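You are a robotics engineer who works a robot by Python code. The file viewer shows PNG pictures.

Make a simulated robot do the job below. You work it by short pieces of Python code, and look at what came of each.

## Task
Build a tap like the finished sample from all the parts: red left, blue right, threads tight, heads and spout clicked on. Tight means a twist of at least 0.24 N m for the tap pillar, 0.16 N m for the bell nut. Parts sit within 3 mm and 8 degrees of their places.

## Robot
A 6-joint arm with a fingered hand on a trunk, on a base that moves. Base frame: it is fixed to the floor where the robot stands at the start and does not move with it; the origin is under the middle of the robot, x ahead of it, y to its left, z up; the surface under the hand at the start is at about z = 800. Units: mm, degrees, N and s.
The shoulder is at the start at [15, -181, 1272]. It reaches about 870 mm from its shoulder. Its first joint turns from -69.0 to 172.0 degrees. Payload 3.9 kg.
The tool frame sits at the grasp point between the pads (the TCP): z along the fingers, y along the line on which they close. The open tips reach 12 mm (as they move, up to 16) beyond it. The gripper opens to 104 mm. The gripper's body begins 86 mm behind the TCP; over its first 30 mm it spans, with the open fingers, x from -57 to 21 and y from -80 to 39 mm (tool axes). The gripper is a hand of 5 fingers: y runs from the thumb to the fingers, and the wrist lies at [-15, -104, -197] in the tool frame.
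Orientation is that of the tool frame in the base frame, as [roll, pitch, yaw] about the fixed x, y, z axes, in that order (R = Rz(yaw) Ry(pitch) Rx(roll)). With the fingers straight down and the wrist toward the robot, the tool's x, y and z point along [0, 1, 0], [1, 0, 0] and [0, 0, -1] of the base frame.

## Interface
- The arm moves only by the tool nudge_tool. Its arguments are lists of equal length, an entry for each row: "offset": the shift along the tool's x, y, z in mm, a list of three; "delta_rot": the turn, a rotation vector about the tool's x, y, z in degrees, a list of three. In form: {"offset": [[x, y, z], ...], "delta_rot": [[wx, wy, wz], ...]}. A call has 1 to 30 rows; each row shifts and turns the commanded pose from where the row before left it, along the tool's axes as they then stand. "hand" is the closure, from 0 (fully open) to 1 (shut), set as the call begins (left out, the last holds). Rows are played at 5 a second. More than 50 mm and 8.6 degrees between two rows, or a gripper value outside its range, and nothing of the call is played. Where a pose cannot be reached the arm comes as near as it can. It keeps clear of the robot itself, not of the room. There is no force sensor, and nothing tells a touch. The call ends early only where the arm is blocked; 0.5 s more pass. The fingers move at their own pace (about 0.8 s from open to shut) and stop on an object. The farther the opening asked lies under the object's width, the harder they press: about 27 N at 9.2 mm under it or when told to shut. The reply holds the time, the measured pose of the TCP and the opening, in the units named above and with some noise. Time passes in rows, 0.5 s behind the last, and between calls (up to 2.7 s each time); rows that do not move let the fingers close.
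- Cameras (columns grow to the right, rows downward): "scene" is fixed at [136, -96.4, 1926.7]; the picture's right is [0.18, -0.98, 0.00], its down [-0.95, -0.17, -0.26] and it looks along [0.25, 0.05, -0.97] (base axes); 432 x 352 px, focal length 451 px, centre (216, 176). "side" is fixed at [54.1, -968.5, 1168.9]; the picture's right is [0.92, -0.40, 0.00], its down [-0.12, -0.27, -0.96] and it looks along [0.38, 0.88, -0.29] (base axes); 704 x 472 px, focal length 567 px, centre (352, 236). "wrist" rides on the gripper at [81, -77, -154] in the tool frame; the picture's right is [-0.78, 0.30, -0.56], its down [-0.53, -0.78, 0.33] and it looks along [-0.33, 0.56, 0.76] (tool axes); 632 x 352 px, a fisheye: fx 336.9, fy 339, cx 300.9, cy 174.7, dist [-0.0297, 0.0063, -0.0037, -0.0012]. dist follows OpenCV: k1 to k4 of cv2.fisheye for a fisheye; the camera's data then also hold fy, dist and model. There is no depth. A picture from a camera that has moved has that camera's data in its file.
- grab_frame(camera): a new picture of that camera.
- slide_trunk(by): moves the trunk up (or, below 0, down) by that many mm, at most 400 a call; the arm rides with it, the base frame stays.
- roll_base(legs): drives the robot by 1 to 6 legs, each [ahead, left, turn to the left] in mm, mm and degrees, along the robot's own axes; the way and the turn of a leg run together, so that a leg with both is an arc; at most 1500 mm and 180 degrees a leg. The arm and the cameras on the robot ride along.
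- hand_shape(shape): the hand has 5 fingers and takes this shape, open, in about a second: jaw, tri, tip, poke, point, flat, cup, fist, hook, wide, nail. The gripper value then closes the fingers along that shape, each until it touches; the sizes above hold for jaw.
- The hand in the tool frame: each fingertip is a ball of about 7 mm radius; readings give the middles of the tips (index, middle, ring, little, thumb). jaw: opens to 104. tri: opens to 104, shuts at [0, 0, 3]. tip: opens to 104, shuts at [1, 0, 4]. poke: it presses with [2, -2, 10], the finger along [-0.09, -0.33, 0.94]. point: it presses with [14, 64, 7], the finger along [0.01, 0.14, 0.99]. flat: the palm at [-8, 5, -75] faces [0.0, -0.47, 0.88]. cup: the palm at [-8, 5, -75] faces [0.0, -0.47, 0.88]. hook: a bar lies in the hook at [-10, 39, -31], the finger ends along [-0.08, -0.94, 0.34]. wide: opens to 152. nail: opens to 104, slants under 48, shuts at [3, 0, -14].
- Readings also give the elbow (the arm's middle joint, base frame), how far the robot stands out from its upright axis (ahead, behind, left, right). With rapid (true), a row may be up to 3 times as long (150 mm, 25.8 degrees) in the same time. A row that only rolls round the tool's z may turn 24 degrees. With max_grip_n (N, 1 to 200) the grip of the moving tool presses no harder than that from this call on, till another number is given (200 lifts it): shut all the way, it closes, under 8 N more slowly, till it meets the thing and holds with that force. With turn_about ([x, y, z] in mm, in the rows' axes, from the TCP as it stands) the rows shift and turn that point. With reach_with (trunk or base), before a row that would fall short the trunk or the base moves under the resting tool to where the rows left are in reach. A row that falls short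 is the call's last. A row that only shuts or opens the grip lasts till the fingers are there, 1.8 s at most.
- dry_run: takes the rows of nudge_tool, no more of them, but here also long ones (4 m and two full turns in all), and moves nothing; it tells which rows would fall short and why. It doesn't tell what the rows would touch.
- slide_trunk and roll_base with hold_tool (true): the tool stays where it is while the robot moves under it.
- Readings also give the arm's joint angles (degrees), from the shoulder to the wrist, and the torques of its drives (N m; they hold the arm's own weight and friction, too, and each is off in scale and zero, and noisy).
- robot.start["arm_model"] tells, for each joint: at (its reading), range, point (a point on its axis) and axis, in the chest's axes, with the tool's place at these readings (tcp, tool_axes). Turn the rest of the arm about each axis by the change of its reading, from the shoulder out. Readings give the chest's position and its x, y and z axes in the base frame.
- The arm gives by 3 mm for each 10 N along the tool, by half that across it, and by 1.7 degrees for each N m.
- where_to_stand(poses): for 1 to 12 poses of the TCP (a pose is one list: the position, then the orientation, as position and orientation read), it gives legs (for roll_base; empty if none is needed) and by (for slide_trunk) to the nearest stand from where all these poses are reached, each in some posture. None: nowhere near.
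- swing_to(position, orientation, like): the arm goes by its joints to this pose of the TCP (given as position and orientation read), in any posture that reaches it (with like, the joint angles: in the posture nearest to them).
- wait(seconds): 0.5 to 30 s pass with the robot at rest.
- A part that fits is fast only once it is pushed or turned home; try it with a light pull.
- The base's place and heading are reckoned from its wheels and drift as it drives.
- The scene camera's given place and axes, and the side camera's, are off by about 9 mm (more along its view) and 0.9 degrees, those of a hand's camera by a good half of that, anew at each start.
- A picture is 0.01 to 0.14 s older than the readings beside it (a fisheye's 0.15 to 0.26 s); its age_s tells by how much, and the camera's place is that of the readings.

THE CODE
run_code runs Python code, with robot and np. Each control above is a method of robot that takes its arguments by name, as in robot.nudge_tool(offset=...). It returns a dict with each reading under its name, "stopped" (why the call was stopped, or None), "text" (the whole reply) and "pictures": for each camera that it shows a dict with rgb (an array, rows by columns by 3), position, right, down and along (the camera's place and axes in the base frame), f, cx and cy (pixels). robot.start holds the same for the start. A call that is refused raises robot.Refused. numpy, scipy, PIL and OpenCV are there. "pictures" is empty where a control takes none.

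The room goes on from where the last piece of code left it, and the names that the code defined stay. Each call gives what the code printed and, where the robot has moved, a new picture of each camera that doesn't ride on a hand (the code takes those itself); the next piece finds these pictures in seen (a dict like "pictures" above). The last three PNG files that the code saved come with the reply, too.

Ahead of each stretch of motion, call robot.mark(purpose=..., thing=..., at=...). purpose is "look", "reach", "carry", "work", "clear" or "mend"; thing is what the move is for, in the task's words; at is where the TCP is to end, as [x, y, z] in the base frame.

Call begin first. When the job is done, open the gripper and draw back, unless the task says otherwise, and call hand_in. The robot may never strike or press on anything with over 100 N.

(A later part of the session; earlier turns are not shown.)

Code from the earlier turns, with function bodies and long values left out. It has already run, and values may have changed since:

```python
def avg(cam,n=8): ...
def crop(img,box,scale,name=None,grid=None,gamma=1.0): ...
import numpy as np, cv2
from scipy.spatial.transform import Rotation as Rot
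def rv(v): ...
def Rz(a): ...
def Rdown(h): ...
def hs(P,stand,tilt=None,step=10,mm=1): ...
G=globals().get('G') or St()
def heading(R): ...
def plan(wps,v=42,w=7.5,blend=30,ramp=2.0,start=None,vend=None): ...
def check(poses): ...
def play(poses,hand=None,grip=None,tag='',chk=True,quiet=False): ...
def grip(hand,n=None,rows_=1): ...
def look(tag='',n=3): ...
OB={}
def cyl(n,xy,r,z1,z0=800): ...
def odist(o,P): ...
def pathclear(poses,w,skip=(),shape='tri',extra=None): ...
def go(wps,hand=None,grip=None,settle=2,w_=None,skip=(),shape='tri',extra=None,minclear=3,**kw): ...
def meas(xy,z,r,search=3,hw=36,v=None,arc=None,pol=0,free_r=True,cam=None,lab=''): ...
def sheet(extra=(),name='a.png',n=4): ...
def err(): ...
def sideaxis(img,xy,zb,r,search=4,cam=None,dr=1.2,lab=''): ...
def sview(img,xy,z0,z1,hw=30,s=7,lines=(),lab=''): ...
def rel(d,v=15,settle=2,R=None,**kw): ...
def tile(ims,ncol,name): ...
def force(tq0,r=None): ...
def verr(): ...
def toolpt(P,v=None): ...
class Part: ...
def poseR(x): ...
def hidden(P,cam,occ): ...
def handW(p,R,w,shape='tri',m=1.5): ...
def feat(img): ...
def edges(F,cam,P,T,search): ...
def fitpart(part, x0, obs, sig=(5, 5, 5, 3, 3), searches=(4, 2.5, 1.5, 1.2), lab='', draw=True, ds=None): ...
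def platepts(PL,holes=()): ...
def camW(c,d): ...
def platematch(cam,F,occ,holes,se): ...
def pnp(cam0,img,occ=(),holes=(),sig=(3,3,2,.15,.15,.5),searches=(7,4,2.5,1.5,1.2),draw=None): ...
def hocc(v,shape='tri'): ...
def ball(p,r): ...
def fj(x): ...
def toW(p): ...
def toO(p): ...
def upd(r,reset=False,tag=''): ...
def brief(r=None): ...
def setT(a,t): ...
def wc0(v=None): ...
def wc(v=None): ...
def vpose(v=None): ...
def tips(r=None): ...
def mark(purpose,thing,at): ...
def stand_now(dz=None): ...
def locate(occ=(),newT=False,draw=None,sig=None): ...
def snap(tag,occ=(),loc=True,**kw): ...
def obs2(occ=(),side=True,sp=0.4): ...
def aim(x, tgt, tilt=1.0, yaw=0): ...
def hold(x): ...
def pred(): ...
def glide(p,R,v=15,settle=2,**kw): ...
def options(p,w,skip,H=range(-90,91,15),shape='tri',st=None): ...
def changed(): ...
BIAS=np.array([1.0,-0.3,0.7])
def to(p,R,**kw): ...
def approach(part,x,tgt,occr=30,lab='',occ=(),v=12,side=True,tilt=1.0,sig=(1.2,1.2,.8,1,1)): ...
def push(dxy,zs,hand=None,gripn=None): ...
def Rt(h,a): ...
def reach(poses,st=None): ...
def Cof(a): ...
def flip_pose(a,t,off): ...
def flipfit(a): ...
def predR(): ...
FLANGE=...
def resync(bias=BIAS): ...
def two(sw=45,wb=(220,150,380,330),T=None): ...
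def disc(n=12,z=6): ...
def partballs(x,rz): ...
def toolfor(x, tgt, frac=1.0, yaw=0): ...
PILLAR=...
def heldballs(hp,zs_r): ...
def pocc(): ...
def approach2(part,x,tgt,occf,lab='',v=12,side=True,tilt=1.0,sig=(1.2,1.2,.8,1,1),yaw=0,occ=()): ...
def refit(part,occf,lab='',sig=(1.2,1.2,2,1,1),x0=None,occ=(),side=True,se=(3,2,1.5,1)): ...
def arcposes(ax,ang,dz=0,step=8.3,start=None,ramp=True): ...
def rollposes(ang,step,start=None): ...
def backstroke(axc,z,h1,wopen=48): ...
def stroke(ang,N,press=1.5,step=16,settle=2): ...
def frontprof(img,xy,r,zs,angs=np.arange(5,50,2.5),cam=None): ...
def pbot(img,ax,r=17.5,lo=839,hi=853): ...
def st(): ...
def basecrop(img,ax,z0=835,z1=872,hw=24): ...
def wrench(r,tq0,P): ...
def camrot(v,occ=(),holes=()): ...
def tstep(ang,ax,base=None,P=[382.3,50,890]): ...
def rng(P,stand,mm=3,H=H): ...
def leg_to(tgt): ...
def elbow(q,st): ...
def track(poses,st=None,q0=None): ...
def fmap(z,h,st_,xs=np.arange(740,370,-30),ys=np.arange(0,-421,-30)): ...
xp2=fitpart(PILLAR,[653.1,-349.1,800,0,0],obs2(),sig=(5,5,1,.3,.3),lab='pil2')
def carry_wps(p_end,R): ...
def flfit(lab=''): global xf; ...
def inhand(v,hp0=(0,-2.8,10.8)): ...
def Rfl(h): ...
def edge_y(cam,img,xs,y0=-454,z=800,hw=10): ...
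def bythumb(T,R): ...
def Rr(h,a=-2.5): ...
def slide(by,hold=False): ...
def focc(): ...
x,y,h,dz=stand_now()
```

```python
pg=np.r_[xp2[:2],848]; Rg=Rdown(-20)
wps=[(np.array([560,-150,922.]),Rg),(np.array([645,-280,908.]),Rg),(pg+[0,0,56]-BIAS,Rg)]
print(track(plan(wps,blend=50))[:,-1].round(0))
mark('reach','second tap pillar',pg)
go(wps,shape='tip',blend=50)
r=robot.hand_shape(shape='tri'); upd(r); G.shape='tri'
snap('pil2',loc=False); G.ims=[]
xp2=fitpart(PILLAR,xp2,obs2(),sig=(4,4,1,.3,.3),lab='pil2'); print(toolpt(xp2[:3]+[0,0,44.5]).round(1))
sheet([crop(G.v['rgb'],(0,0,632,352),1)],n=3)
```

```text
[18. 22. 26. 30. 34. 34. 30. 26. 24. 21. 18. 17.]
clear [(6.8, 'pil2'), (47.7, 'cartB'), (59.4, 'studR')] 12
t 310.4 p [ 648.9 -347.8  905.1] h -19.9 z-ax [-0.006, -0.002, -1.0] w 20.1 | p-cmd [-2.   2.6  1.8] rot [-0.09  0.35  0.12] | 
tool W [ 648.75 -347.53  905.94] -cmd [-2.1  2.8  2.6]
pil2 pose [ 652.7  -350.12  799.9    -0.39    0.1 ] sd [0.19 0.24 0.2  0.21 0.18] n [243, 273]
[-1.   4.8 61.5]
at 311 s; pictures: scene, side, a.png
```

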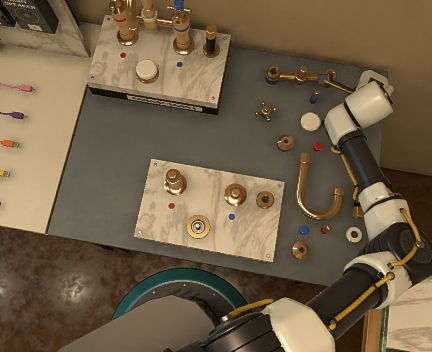

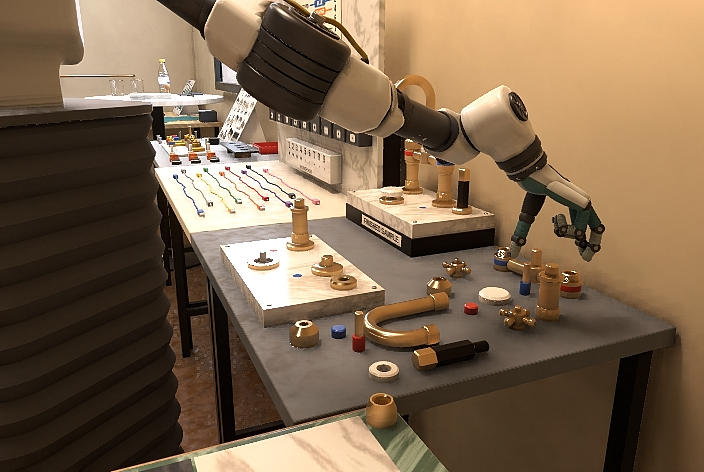

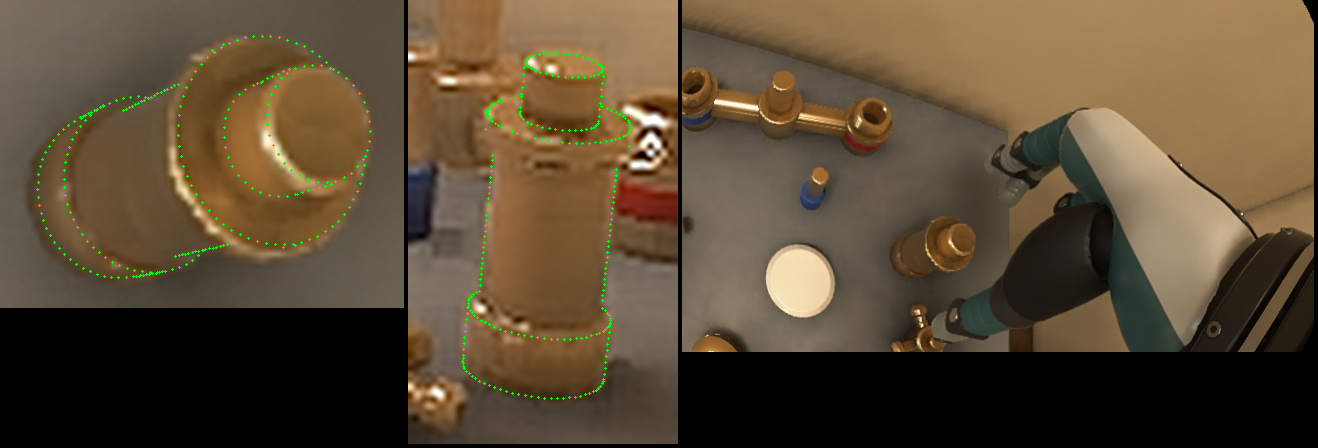

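```python
G.ims=[]; xp2=fitpart(PILLAR,xp2+[-1,1,0,0,0],obs2(side=False),sig=(4,4,.4,.2,.2),lab='pil2')
d=toolpt(xp2[:3]+[0,0,44.5])-[0,0,3.5]; print(d.round(1))
go([(G.pc+G.Rc@d,G.Rc)],hand=1-52/104,skip=('pil2',),v=25,settle=2)
snap('pil2',loc=False); xp2=fitpart(PILLAR,xp2,obs2(side=False),sig=(4,4,.5,.2,.2),searches=(4,3,2,1.5,1),lab='pil2')
d=toolpt(xp2[:3]+[0,0,44.5])-[0,0,3.5]; print(d.round(1))
if np.hypot(*d[:2])>2: rel(G.Rc@(d*[.8,.8,0]),settle=1)
grip(1.0,14)
snap('pil2',loc=False); xp2=fitpart(PILLAR,xp2,obs2(side=False),sig=(2,2,.5,1.5,1.5),searches=(3,2,1.5,1),lab='pil2'); hold(xp2); print(G.r['fingertips'])
sheet([crop(G.v['rgb'],(200,130,400,340),2)],n=4)
```

```text
pil2 pose [ 651.7  -348.39  800.09   -0.26    0.15] sd [0.19 0.27 0.38 0.16 0.15] n [246]
[ 0.3  3.3 57.8]
clear [(10.3, 'head2'), (34.0, 'table'), (51.7, 'plug')] 5
t 313.0 p [ 652.8 -348.3  847.2] h -19.9 z-ax [-0.006, 0.0, -1.0] w 51.6 | p-cmd [-1.3  2.9  1.7] rot [0.01 0.32 0.12] | 
tool W [ 651.48 -347.41  845.39] -cmd [-2.6  3.8 -0.1]
pil2 pose [ 649.89 -347.32  800.32   -0.23    0.21] sd [0.17 0.26 0.38 0.15 0.13] n [234]
[-0.4 -1.5 -2.9]
t 315.2 p [ 652.8 -348.4  847.3] h -19.9 z-ax [-0.006, 0.0, -1.0] w 23.3 | p-cmd [-1.3  2.8  1.8] rot [0.01 0.32 0.12] | 
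tool W [ 651.43 -347.56  845.54] -cmd [-2.6  3.6  0.1]
pil2 pose [ 649.91 -347.37  800.45    0.74    1.28] sd [0.21 0.27 0.43 0.23 0.18] n [194]
in hand [-0.26 -1.31 45.1 ] [-0.01  0.02 -1.  ]
[[9.2, 16.8, 3.8], [-8.4, 17.2, 3.8], [-25.3, -7.2, -60.3], [-35.9, -6.8, -66.4], [-0.2, -19.6, 3.2]]
at 315 s; pictures: scene, side, a.png
```

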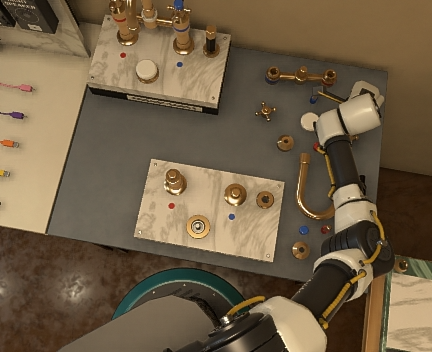

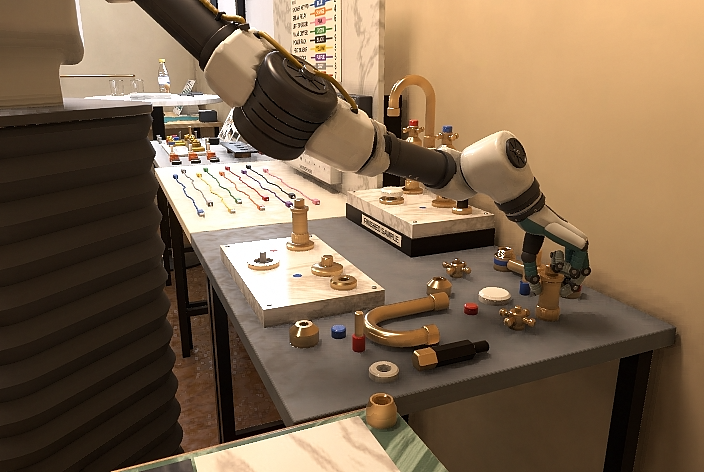

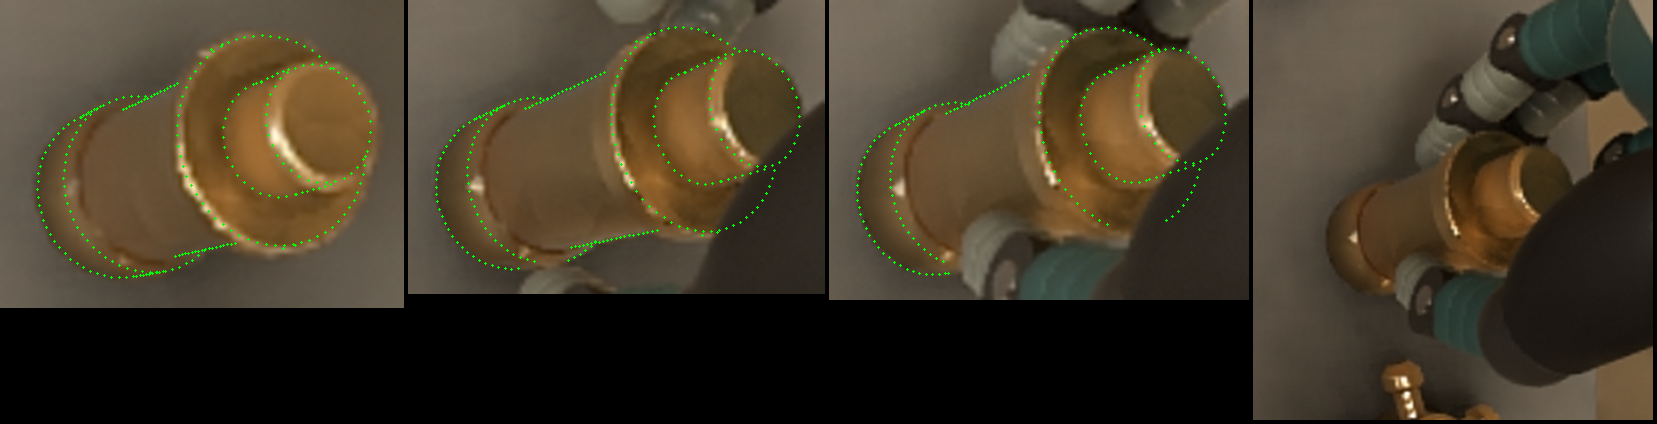

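```python
EX=heldballs(G.hp,[(15,21),(35,16)]); OB.pop('pil2')
Re=Rdown(148); pe=np.array([382.3,-100,875])-Re@G.hp
wps=[(G.pc+[0,0,62],G.Rc),(np.array([640,-250,922.]),Rdown(5)),(np.array([570,-120,925.]),Rdown(65)),(np.array([470,-85,925.]),Rdown(125)),(pe-[0.5,1,1],Re)]
P=plan(wps,w=8.2,blend=45); t=track(P); print(t[:,-1].round(0),np.abs(np.diff(t[:,:6],axis=0)).max())
mark('carry','second tap pillar onto the right stud',pe-[0,0,26])
go(wps,skip=('table',),extra=EX,w_=23,settle=3,w=8.2,blend=45)
G.ims=[]; xp2=refit(PILLAR,pocc,sig=(3,3,1.5,2,2),se=(4,3,2,1.5,1)); print(G.r['fingertips'],G.r['joint angles'])
sheet([crop(G.v['rgb'],(200,130,400,340),2),sview(G.sd['rgb'],(382.3,-100),825,975,50,4)],n=4)
```

```text
[25. 21. 16. 16. 16. 16. 15. 15. 14. 15. 16. 18. 19. 19. 19. 20. 21. 23. 25. 22. 19. 17. 16. 15.] 10.423083578089118
clear [(10.0, 'studR'), (21.0, 'head2'), (26.0, 'fl2')] 24
t 320.7 p [381.  -99.1 920.3] h 148.0 z-ax [-0.004, 0.003, -1.0] w 23.7 | p-cmd [0.4 1.4 1.2] rot [0.16 0.25 0.02] | 
locate d [ 0.08 -0.84  0.36  0.03 -0.02  0.01] n 212 e 0.22 sd [0.41 0.35 0.3 ]
tool W [381.53 -99.74 919.48] -cmd [1.  0.8 0.4]
pred [ 382.53 -100.06  874.37   -0.76   -0.53]
 pose [ 381.73 -100.28  873.16   -1.66    0.37] sd [0.17 0.28 0.25 0.25 0.17] n [193, 243]
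in hand [ 0.34 -0.76 46.31] [-0.03  0.02 -1.  ]
[[9.0, 17.2, 2.2], [-9.0, 18.7, 3.2], [-25.3, -4.2, -65.5], [-36.7, -4.8, -70.4], [0.6, -20.1, 2.7]] [-4.9, 52.4, 0.0, 108.5, 89.9, -98.1, -90.0]
at 321 s; pictures: scene, side, a.png
```

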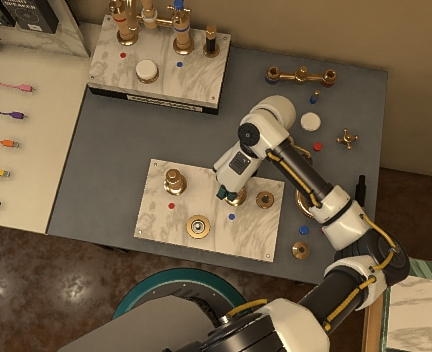

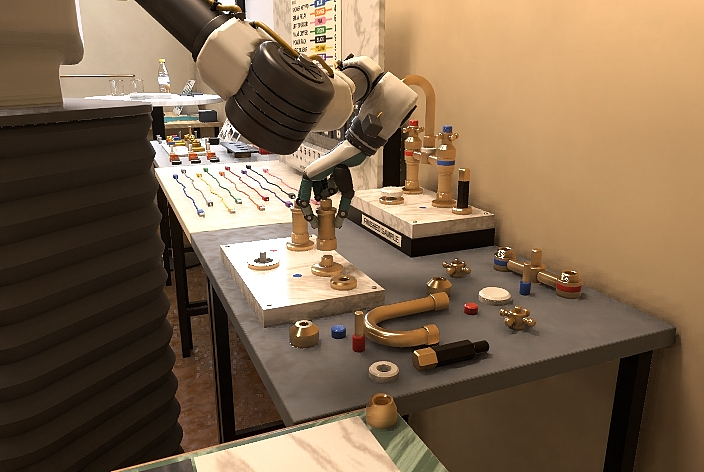

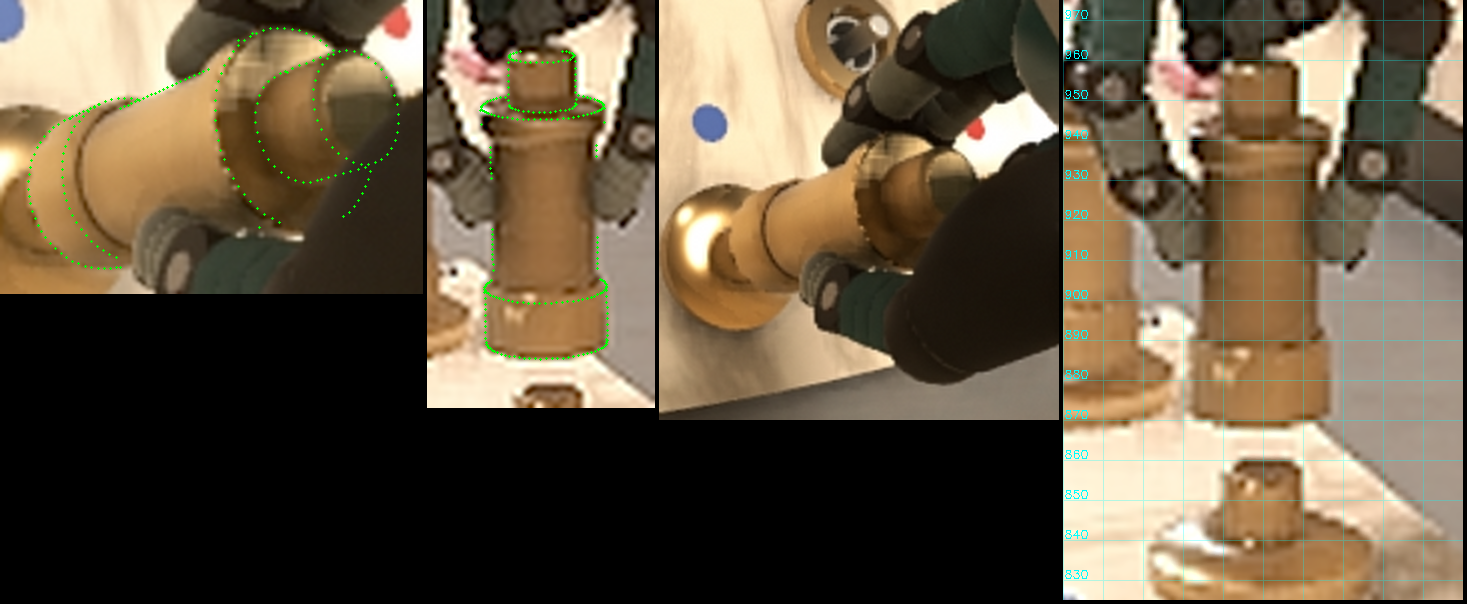

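```python
xp2=approach2(PILLAR,xp2,[382.3,-100,861.3],pocc,'p')
sheet([crop(G.v['rgb'],(200,130,400,340),2),sview(G.sd['rgb'],(382.3,-100),825,955,40,5)],n=4)
```

```text
t 322.0 p [382.  -97.  909.7] h 148.1 z-ax [0.006, 0.027, -1.0] w 23.7 | p-cmd [1.2 4.6 2.4] rot [-0.12 -0.    0.13] | 
locate d [-1.39 -1.29 -1.67  0.02  0.03 -0.  ] n 207 e 0.20 sd [0.39 0.33 0.29]
tool W [380.57 -99.52 909.23] -cmd [-0.3  2.1  2. ]
pred [381.38 -98.91 862.93  -0.23  -0.4 ]
p pose [381.35 -99.28 863.04  -0.42  -0.31] sd [0.17 0.27 0.25 0.23 0.17] n [192, 247]
in hand [ 0.67 -0.92 46.19] [-0.03  0.02 -1.  ]
at 322 s; pictures: scene, side, a.png
```

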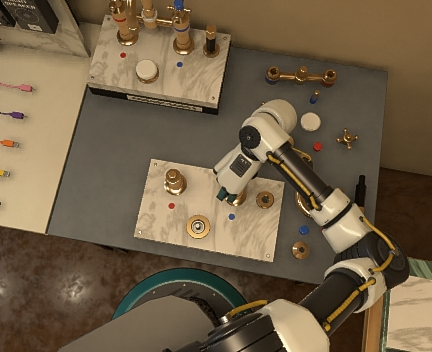

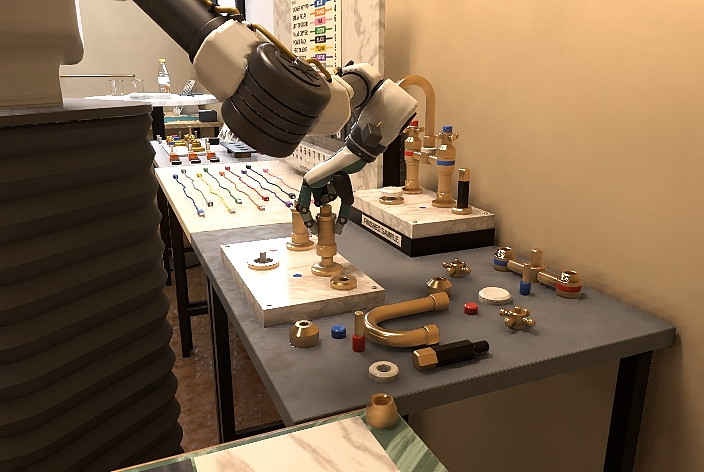

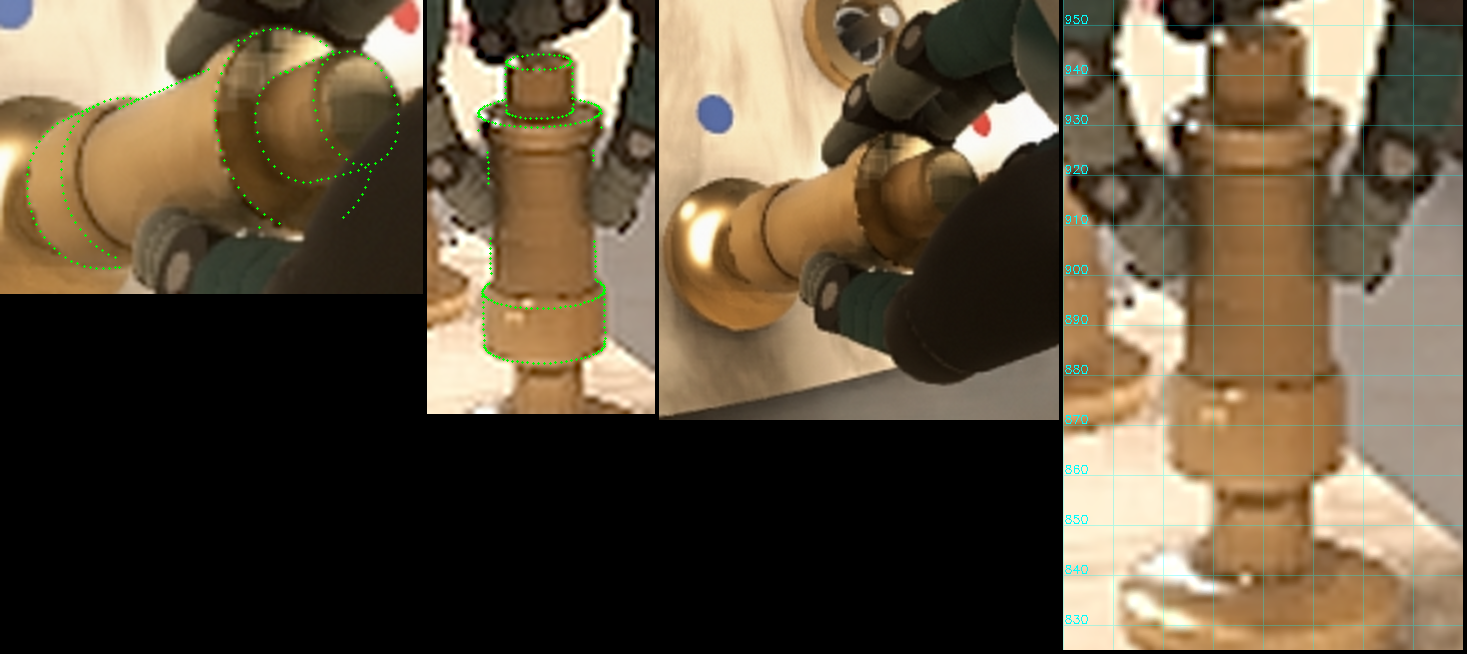

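```python
push([0.9,-0.7],[2,5,8,11,13,13])
assert G.p[2]-G.pc[2]<4.5
tqb=np.array(G.r['joint torques']); G.ims=[]; xp2=refit(PILLAR,pocc); print(G.r['fingertips'][::4])
push([0,0],[3,6,9,9,9]); xp2=refit(PILLAR,pocc,x0=np.array([382.3,-100,849,0,0.])); print(G.r['fingertips'][::4],G.r['fingertips'][1])
sheet([sview(G.sd['rgb'],(382.3,-100),825,955,40,4)],n=5)
```

```text
t 323.9 p [ 383.  -101.3  898. ] h 148.1 z-ax [0.005, 0.028, -1.0] w 23.1 | p-cmd [1.3 1.  3.7] rot [-0.07  0.08  0.13] | 
force [-0.9  0.   0.6] give [ 0.1 -3.6  1.3]
locate d [-2.04  0.07 -1.12  0.05  0.03  0.01] n 207 e 0.19 sd [0.36 0.29 0.28]
tool W [ 382.2  -101.28  897.41] -cmd [0.5 1.  3.2]
pred [ 382.86 -100.97  851.21   -0.33   -0.16]
 pose [ 382.61 -100.88  850.95   -0.43    0.54] sd [0.19 0.29 0.27 0.25 0.18] n [193, 248]
in hand [ 0.74 -0.66 46.45] [-0.04  0.01 -1.  ]
[[8.0, 16.4, 2.7], [0.2, -20.1, 3.2]]
t 325.0 p [ 381.4 -100.7  894.6] h 148.2 z-ax [0.007, 0.028, -1.0] w 23.6 | p-cmd [-0.3  1.6  9.3] rot [-0.03 -0.05  0.23] | 
force [-0.8  0.6 14.8] give [-1.6  0.6  5.6]
locate d [-0.5  -0.27 -1.41  0.04 -0.   -0.06] n 212 e 0.20 sd [0.37 0.28 0.28]
tool W [ 381.54 -101.49  894.49] -cmd [-0.2  0.8  9.3]
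pred [ 382.3 -100.   849.     0.     0. ]
 pose [ 381.94 -100.57  849.19   -0.41    0.14] sd [0.2  0.28 0.27 0.24 0.18] n [185, 250]
in hand [ 0.42 -0.25 45.31] [-0.04  0.01 -1.  ]
[[8.0, 16.4, 2.7], [0.2, -19.2, 3.1]] [-8.7, 17.7, 2.9]
at 325 s; pictures: scene, side, a.png
```

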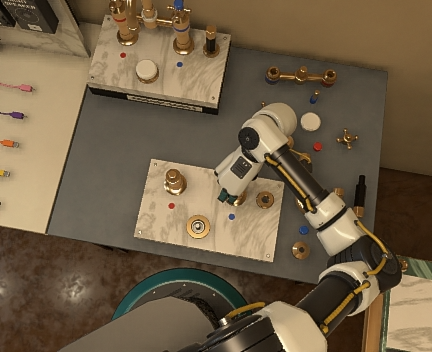

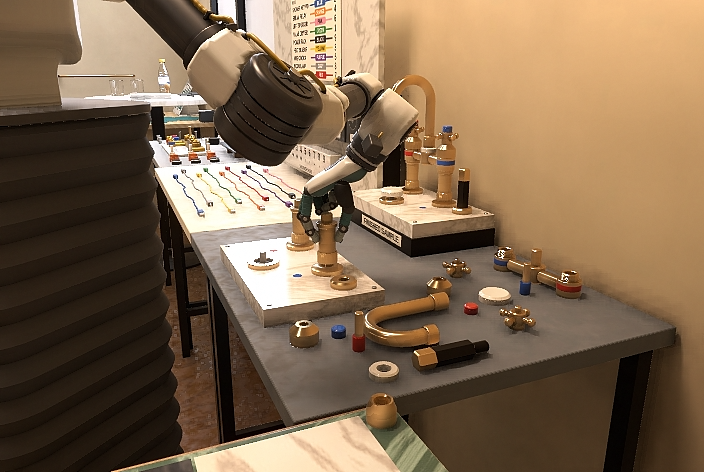

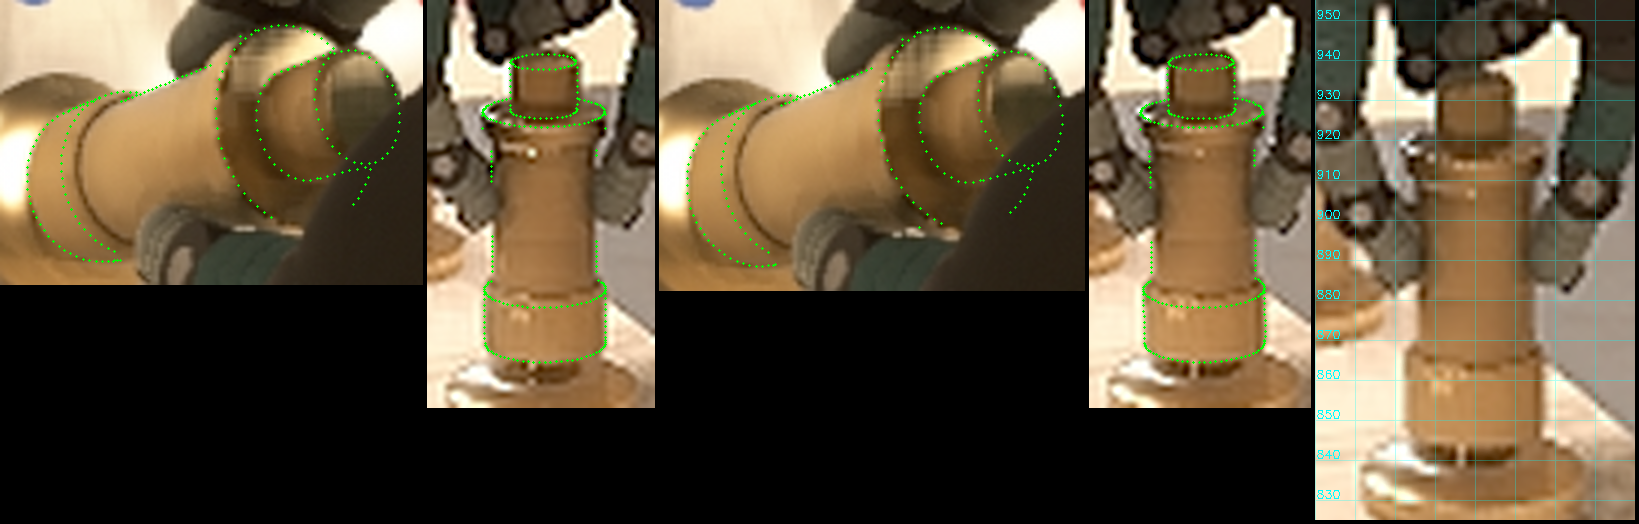

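```python
AXR=np.array([382.3,-100.]); AXRc=AXR-[0.2,0.9]
mark('work','screw the tap pillar onto the right stud',G.pc)
s0=(G.pc+[0,0,3],G.Rc); P=[s0]+arcposes(AXRc,-210,0,start=s0); print(check(P),pathclear(P,22,('studR',)))
play(P+[P[-1]]*2)
SDH=[avg('side',4)['rgb']]; pbot(SDH[-1],AXR); print(G.r['fingertips'])
snap('p',[ball([382.3,-100,z],26) for z in (860,900)])
sheet([crop(G.v['rgb'],(200,130,400,340),2),sview(G.sd['rgb'],AXR,825,955,40,4)],n=4)
```

```text
None [(32.3, 'fl2'), (44.3, 'plate'), (44.7, 'holder')]
t 331.4 p [383.7 -99.1 893.9] h -61.7 z-ax [-0.013, -0.025, -1.0] w 24.6 | p-cmd [0.5 0.8 5.6] rot [-0.15 -0.42  0.34] | 
bottom edge 848.0 ring-20.6 848.15 tq [-0.81, 0.01, 0.13]
[[8.0, 16.4, 2.7], [-8.7, 17.7, 2.9], [-25.3, -4.2, -65.5], [-36.7, -4.8, -70.4], [-0.1, -19.8, 2.6]]
locate d [-1.18 -0.75 -1.27 -0.01  0.02  0.12] n 91 e 0.11 sd [0.37 0.42 0.4 ]
tool W [ 383.47 -100.12  892.4 ] -cmd [ 0.3 -0.2  4.2]
at 331 s; pictures: scene, side, a.png
```

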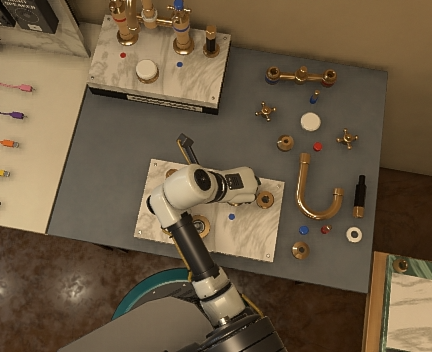

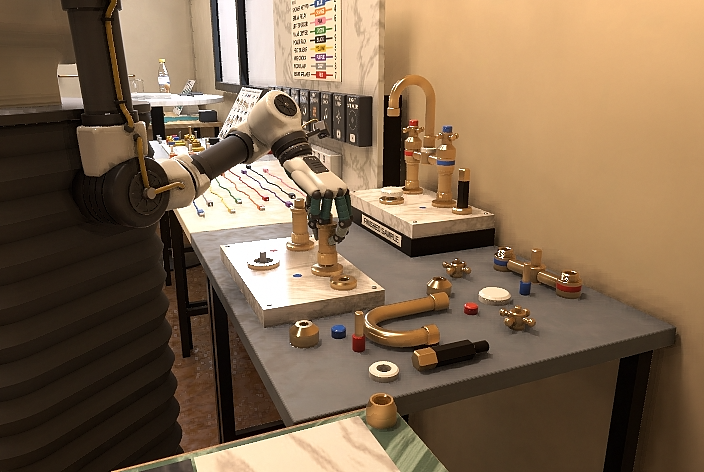

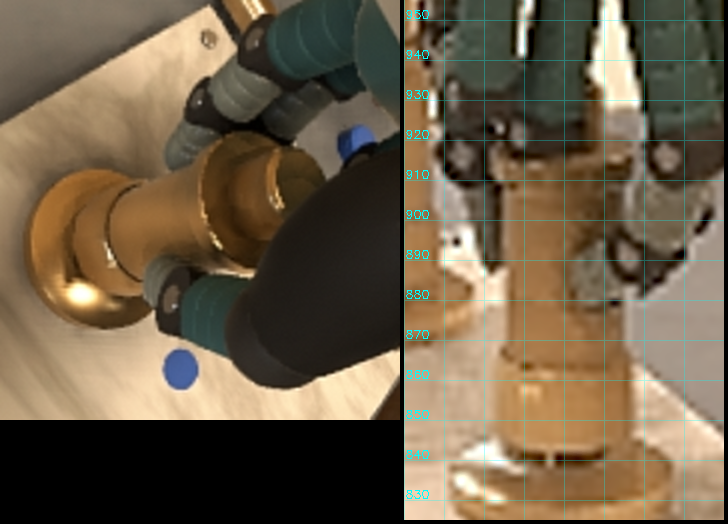

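```python
def rollto(h1,fast,slow,start=None,zone=(50,110)):
    p,R=start or (G.pc,G.Rc); h0=heading(R); hs_=np.linspace(h0,h1,400); sp=np.interp(hs_,[zone[0]-20,zone[0],zone[1],zone[1]+20],[fast,slow,slow,fast])
    T=np.r_[0,np.cumsum(np.abs(np.diff(hs_))/sp[1:])]; n=int(np.ceil(T[-1]))+1; w=np.ones(n); w[0]=w[-1]=0.5; s=np.cumsum(w)/w.sum()*T[-1]
    return [(p.copy(),R@rv([0,0,-(np.interp(t,T,hs_)-h0)])) for t in s]
def backR(axc,z,h1,wopen=54,fast=23,slow=14,zone=(50,110)):
    h0=heading(G.Rc); p=np.r_[axc,z]; a=((G.pc+np.r_[G.pc[:2],z])/2,G.Rc); b=(p,Rdown(h0+6))
    play([a,b]+rollto(h1,fast,slow,b,zone),hand=1-wopen/104,quiet=True)
def strokeR(h1,N,press=1.2,fast=18,slow=11,zone=(50,110)):
    grip_q(1.0,N); a=(G.pc-[0,0,press],Rz(-3)@G.Rc); P=[a]+rollto(h1,fast,slow,a,zone); play(P+[P[-1]]*2)
def grip_q(hand,n=None): return play([(G.pc,G.Rc)],hand,n,'grip',False,True)
AXRc=np.array([382.0,-100.8])
for z in (891.5,890.5):
    backR(AXRc,z,150); strokeR(-64,16)
    SDH.append(avg('side',4)['rgb']); pbot(SDH[-1],AXR); print(np.array(G.r['fingertips'])[[0,1,4],:2].tolist())
sheet([sview(s,AXR,825,885,30,7) for s in SDH],n=4)
```

```text
Traceback (most recent call last):
  File "code158", line 13, in <module>
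    backR(AXRc,z,150); strokeR(-64,16)
    ~~~~~^^^^^^^^^^^^
  File "code158", line 7, in backR
    play([a,b]+rollto(h1,fast,slow,b,zone),hand=1-wopen/104,quiet=True)
    ~~~~^^^^^^^^^^^^^^^^^^^^^^^^^^^^^^^^^^^^^^^^^^^^^^^^^^^^^^^^^^^^^^^
RuntimeError: dry run: row 13, 14, 15 (row 13: joint 1 at its end (1 is at the shoulder); short by 3.0 mm and 8.0 degrees; another posture of the arm reaches the last pose; with reach_with the robot looks for a place from which the rows are in reach)
at 331 s; pictures: scene, side
```

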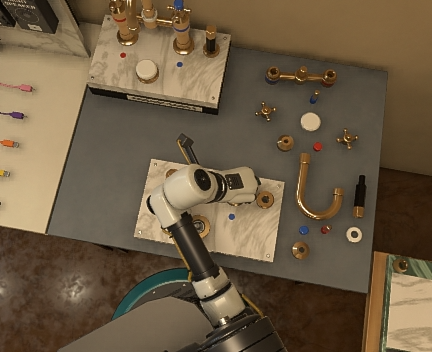

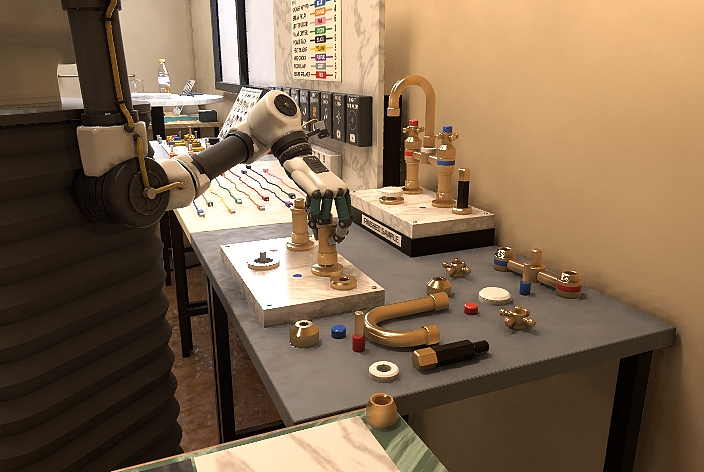

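```python
h0=heading(G.Rc)
for z in (891.5,886,880):
    b=(np.r_[AXRc,z],Rdown(h0+6))
    for fast,slow,zone in ((23,10,(55,105)),(23,8,(55,105)),(23,6,(60,100)),(16,8,(45,115))):
        P=[b]+rollto(150,fast,slow,b,zone); print(z,fast,slow,len(P),(check(P) or 'ok')[:70])
b=(np.r_[AXRc,891.5],Rdown(h0+6)); P=[b]+rollto(150,23,8,b,(55,105)); print(np.c_[[heading(R) for p,R in P],track(P)].round(0).T); print(G.r['joint angles'])
```

```text
891.5 23 10 15 row 13, 14, 15 (row 13: joint 1 at its end (1 is at the shoulder); sho
891.5 23 8 17 row 15, 16, 17 (row 15: joint 1 at its end (1 is at the shoulder); sho
891.5 23 6 18 row 16, 17, 18 (row 16: joint 1 at its end (1 is at the shoulder); sho
891.5 16 8 21 row 18, 19, 20, 21 (row 18: joint 1 at its end (1 is at the shoulder);
886 23 10 15 ok
886 23 8 17 ok
886 23 6 18 ok
886 16 8 21 ok
880 23 10 15 ok
880 23 8 17 ok
880 23 6 18 ok
880 16 8 21 ok
[[ -56.  -45.  -24.   -2.   20.   41.   53.   61.   68.   76.   83.   91.   98.  106.  118.  139.  150.]
 [  -8.  -12.  -19.  -26.  -33.  -39.  -42.  -43.  -43.  -43.  -40.  -36.  -30.  -25.  -18.   -7.   -2.]
 [   1.    2.    6.   15.   30.   46.   56.   61.   66.   70.   72.   71.   68.   65.   59.   49.   44.]
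 [ 111.  114.  120.  125.  127.  126.  125.  124.  123.  122.  121.  119.  117.  115.  111.  106.  103.]
 [ -37.  -35.  -27.  -14.    1.   16.   26.   33.   43.   55.   69.   80.   86.   89.   90.   86.   82.]
 [-103.  -96.  -85.  -74.  -61.  -46.  -37.  -32.  -29.  -27.  -29.  -35.  -44.  -53.  -68.  -92. -103.]
 [  86.   78.   63.   51.   42.   33.   24.   16.    6.   -7.  -23.  -38.  -50.  -59.  -71.  -87.  -96.]
 [   0.    0.    0.    0.    0.    0.    0.    0.    0.    0.    0.    0.    0.    0.    0.    0.    0.]
 [   5.    5.    7.   15.   17.   18.   19.   14.    9.    5.    3.    4.    7.   10.   16.   23.   12.]]
[-5.8, 1.8, 0.0, 109.0, -37.2, -108.0, 89.4]
at 331 s; pictures: scene, side
```

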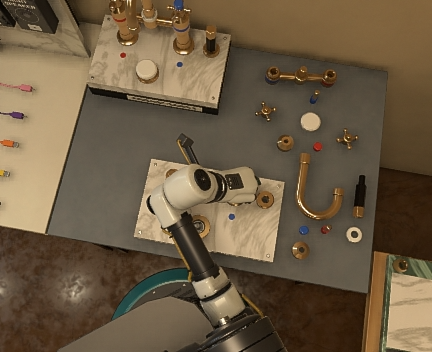

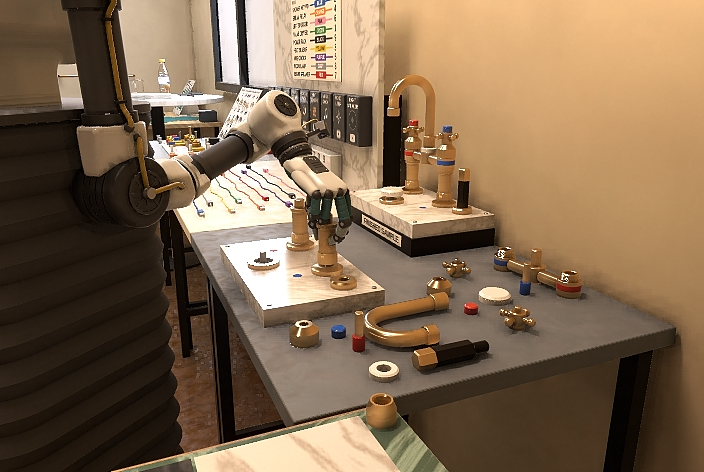

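```python
for z in (883,882):
    backR(AXRc,z,150,slow=12,zone=(55,105)); brief(); strokeR(-64,16,slow=10,zone=(55,105))
    SDH.append(avg('side',4)['rgb']); pbot(SDH[-1],AXR); print(np.array(G.r['fingertips'])[[0,1,4],:2].tolist())
look('p'); sheet([sview(s,AXR,825,885,30,7) for s in SDH]+[crop(G.v['rgb'],(200,130,400,340),2)],n=4)
```

```text
t 335.0 p [381.9 -98.6 886.1] h 150.3 z-ax [-0.002, 0.001, -1.0] w 54.2 | p-cmd [-0.1  2.2  3.1] rot [0.05 0.09 0.32] | 
t 341.1 p [382.5 -99.1 884.4] h -64.1 z-ax [-0.002, -0.005, -1.0] w 20.4 | p-cmd [0.5 1.7 2.6] rot [-0.27  0.09 -0.08] | 
bottom edge 846.5 ring-20.6 847.15 tq [-1.23, -0.15, 0.11]
[[9.5, 15.7], [-9.5, 17.2], [-0.4, -19.8]]
t 345.7 p [382.1 -99.1 884.8] h 150.2 z-ax [-0.005, 0.003, -1.0] w 54.1 | p-cmd [0.1 1.7 2.8] rot [0.15 0.26 0.22] | 
t 351.8 p [ 382.2 -100.   884.2] h -64.0 z-ax [0.001, -0.002, -1.0] w 22.3 | p-cmd [0.2 0.8 3.4] rot [-0.09 -0.04  0.02] | 
bottom edge 846.0 ring-20.6 846.15 tq [-1.74, 0.3, 0.22]
[[8.5, 18.5], [-9.7, 16.7], [0.8, -20.5]]
at 352 s; pictures: scene, side, a.png
```

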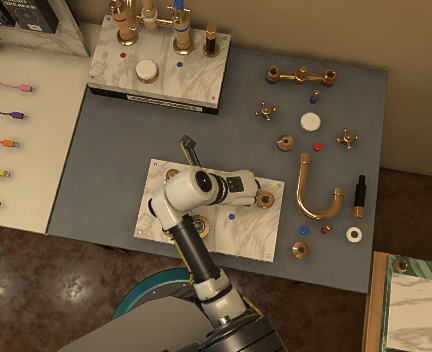

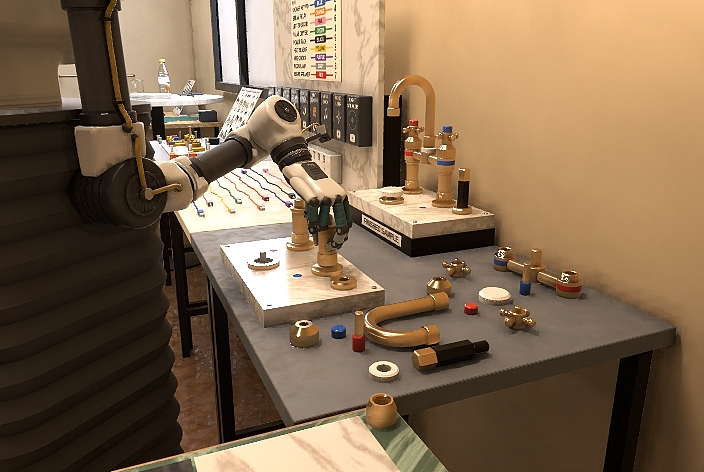

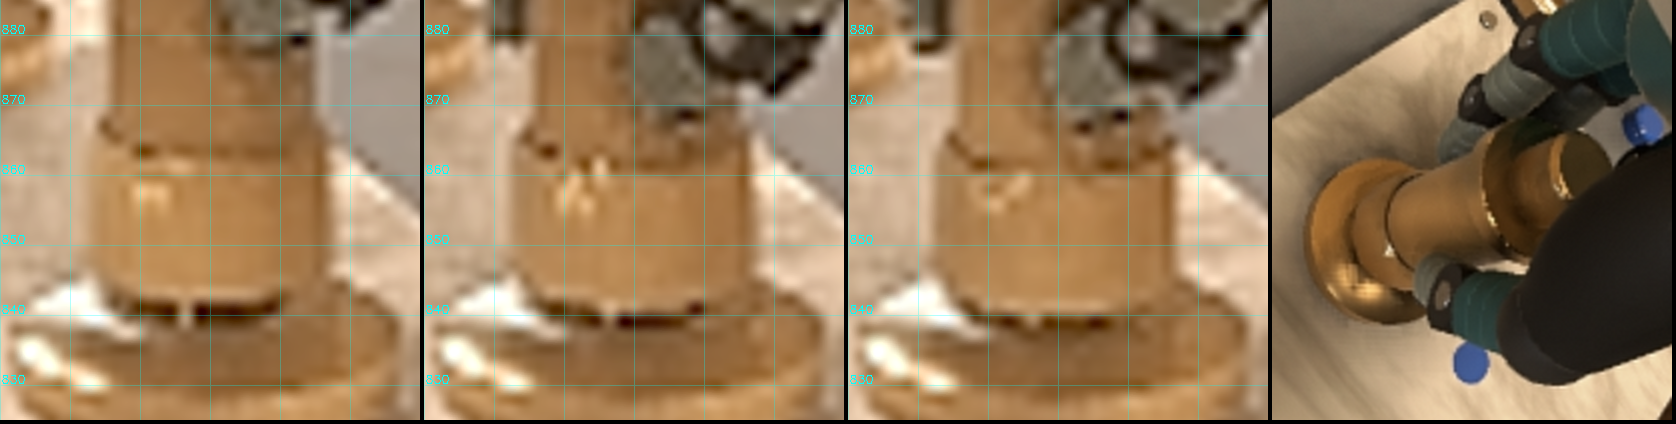

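```python
for z in (881,880,879):
    backR(AXRc,z,150,slow=12,zone=(55,105)); strokeR(-64,16,slow=10,zone=(55,105))
    SDH.append(avg('side',4)['rgb']); pbot(SDH[-1],AXR); ft=np.array(G.r['fingertips']); print(ft[[0,1,4],:2].tolist())
    if abs(ft[4,0])>3 or np.linalg.norm((G.p-G.pc)[:2])>4.5: break
look('p'); sheet([sview(s,AXR,825,885,30,7) for s in SDH[-3:]]+[crop(G.v['rgb'],(200,130,400,340),2)],n=4)
```

```text
t 362.4 p [381.7 -99.3 883.2] h -64.0 z-ax [0.003, 0.002, -1.0] w 22.0 | p-cmd [-0.3  1.5  3.4] rot [ 0.09 -0.18  0.02] | 
bottom edge 844.5 ring-20.6 844.9 tq [-0.88, 0.41, 0.16]
[[8.8, 17.7], [-9.3, 17.4], [0.9, -18.8]]
t 373.1 p [382.7 -99.9 883.2] h -64.1 z-ax [-0.0, 0.0, -1.0] w 21.2 | p-cmd [0.7 0.9 4.4] rot [ 0.    0.   -0.08] | 
bottom edge 844.0 ring-20.6 850.15 tq [-1.17, -0.69, -0.02]
[[9.6, 16.9], [-9.8, 17.1], [0.1, -19.8]]
t 384.1 p [ 383.9 -101.3  879.9] h -63.8 z-ax [-0.003, -0.002, -1.0] w 21.6 | p-cmd [ 1.9 -0.5  2.1] rot [-0.09  0.18  0.22] | 
bottom edge 843.0 ring-20.6 848.4 tq [-1.18, -0.37, 0.02]
[[8.8, 16.1], [-8.4, 17.3], [-0.7, -19.9]]
at 384 s; pictures: scene, side, a.png
```

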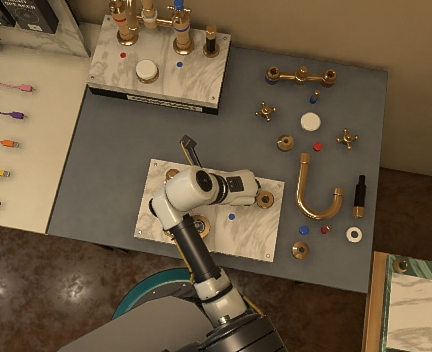

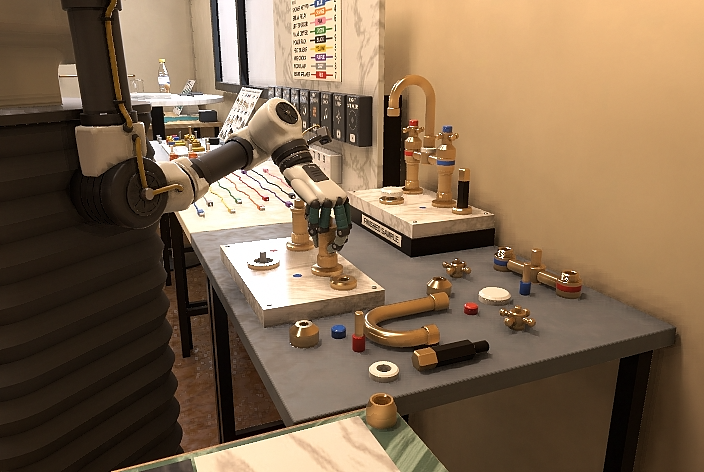

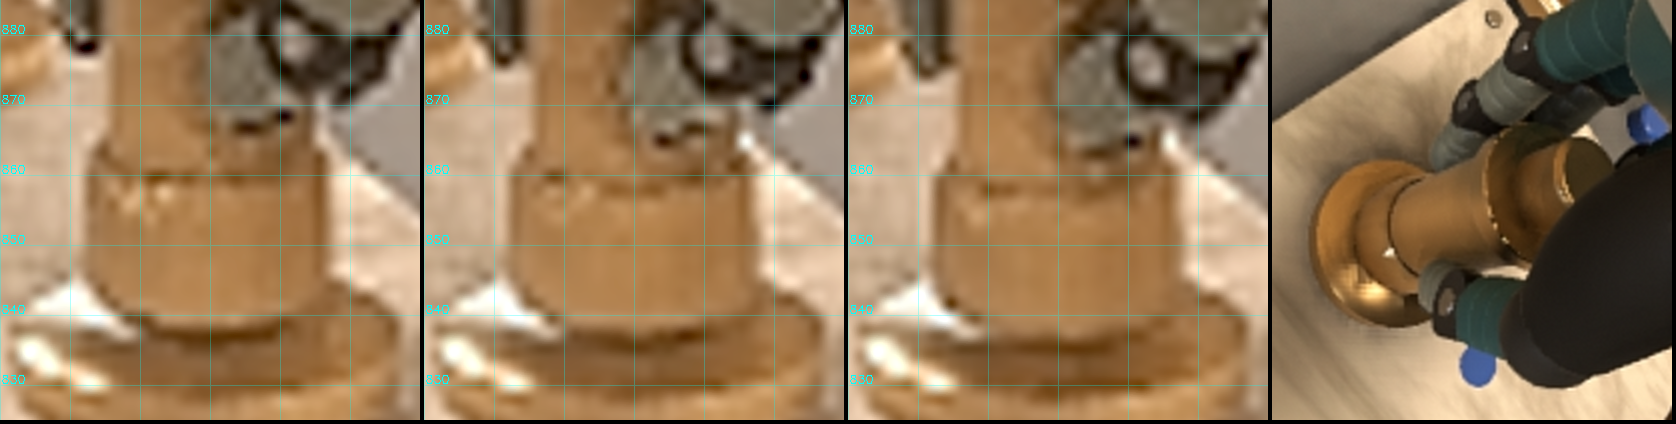

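```python
def state():
    ft=np.array(G.r['fingertips']); lag=np.degrees(Rot.from_matrix(G.R@G.Rc.T).as_rotvec()); dp=G.Rc.T@(G.p-G.pc)
    print('h %.0f lag %s dp %s'%(heading(G.Rc),lag.round(2),dp.round(1)),'tq',np.array(G.r['joint torques'])[4:],'tips',ft[[0,1,4],:2].round(1).tolist()); return ft,lag,dp
backR(AXRc,878.5,150,slow=12,zone=(55,105)); grip_q(1.0,20); ft0=state()[0]
a=(G.pc-[0,0,0.8],Rz(-3)@G.Rc); play([a]+rollto(45,18,10,a,(55,105)),quiet=True); ft,lag,dp=state(); ims=[basecrop(avg('side',4)['rgb'],AXR)]
while heading(G.Rc)>-50 and ft[4,0]>ft0[4,0]-2.5 and ft[4,0]<4:
    R=G.Rc@rv([0,0,13.5]); play([(G.pc,R),(G.pc,R)],quiet=True,chk=False); ft,lag,dp=state(); ims.append(basecrop(avg('side',4)['rgb'],AXR))
pbot(avg('side',4)['rgb'],AXR); sheet(ims,n=5)
```

```text
h 150 lag [0.11 0.4  0.32] dp [-0.4  0.1 -3.1] tq [-0.52 -0.18  0.09] tips [[8.4, 17.5], [-10.1, 16.2], [0.7, -20.5]]
h 45 lag [0.21 0.07 0.32] dp [ 1.5  0.7 -2.9] tq [-1.09  0.11 -0.01] tips [[8.4, 17.5], [-10.1, 16.2], [0.3, -20.0]]
h 31 lag [-0.17 -0.1   0.22] dp [ 1.7  0.3 -2.9] tq [-1.04  0.06  0.07] tips [[10.3, 16.3], [-8.1, 16.9], [-1.1, -19.7]]
h 18 lag [ 0.13 -0.06  0.32] dp [ 1.5 -0.1 -2.7] tq [-1.   -0.04  0.13] tips [[9.5, 16.1], [-8.1, 16.9], [0.6, -20.0]]
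h 4 lag [0.2  0.02 0.42] dp [ 0.7  1.1 -2.1] tq [-1.71 -0.44 -0.07] tips [[9.5, 16.1], [-9.0, 15.9], [2.1, -20.0]]
h -9 lag [0.02 0.1  0.22] dp [ 0.8  1.1 -2. ] tq [-1.76 -0.25 -0.04] tips [[9.5, 16.1], [-9.0, 15.9], [2.1, -20.0]]
h -23 lag [0.22 0.02 0.32] dp [ 1.2  1.1 -2.2] tq [-1.94 -0.16 -0.02] tips [[9.5, 16.1], [-9.0, 15.9], [-0.2, -20.6]]
h -36 lag [ 0.24 -0.18  0.52] dp [ 1.8  0.4 -2. ] tq [-1.56 -0.31  0.06] tips [[9.5, 16.1], [-9.0, 15.9], [-1.7, -20.6]]
h -50 lag [0.09 0.21 0.42] dp [ 1.8  0.1 -2.3] tq [-1.56 -0.81  0.07] tips [[9.5, 16.1], [-8.6, 17.1], [-2.1, -19.7]]
bottom edge 842.75 ring-20.6 847.4 tq [-1.56, -0.81, 0.07]
at 399 s; pictures: scene, side, a.png
```

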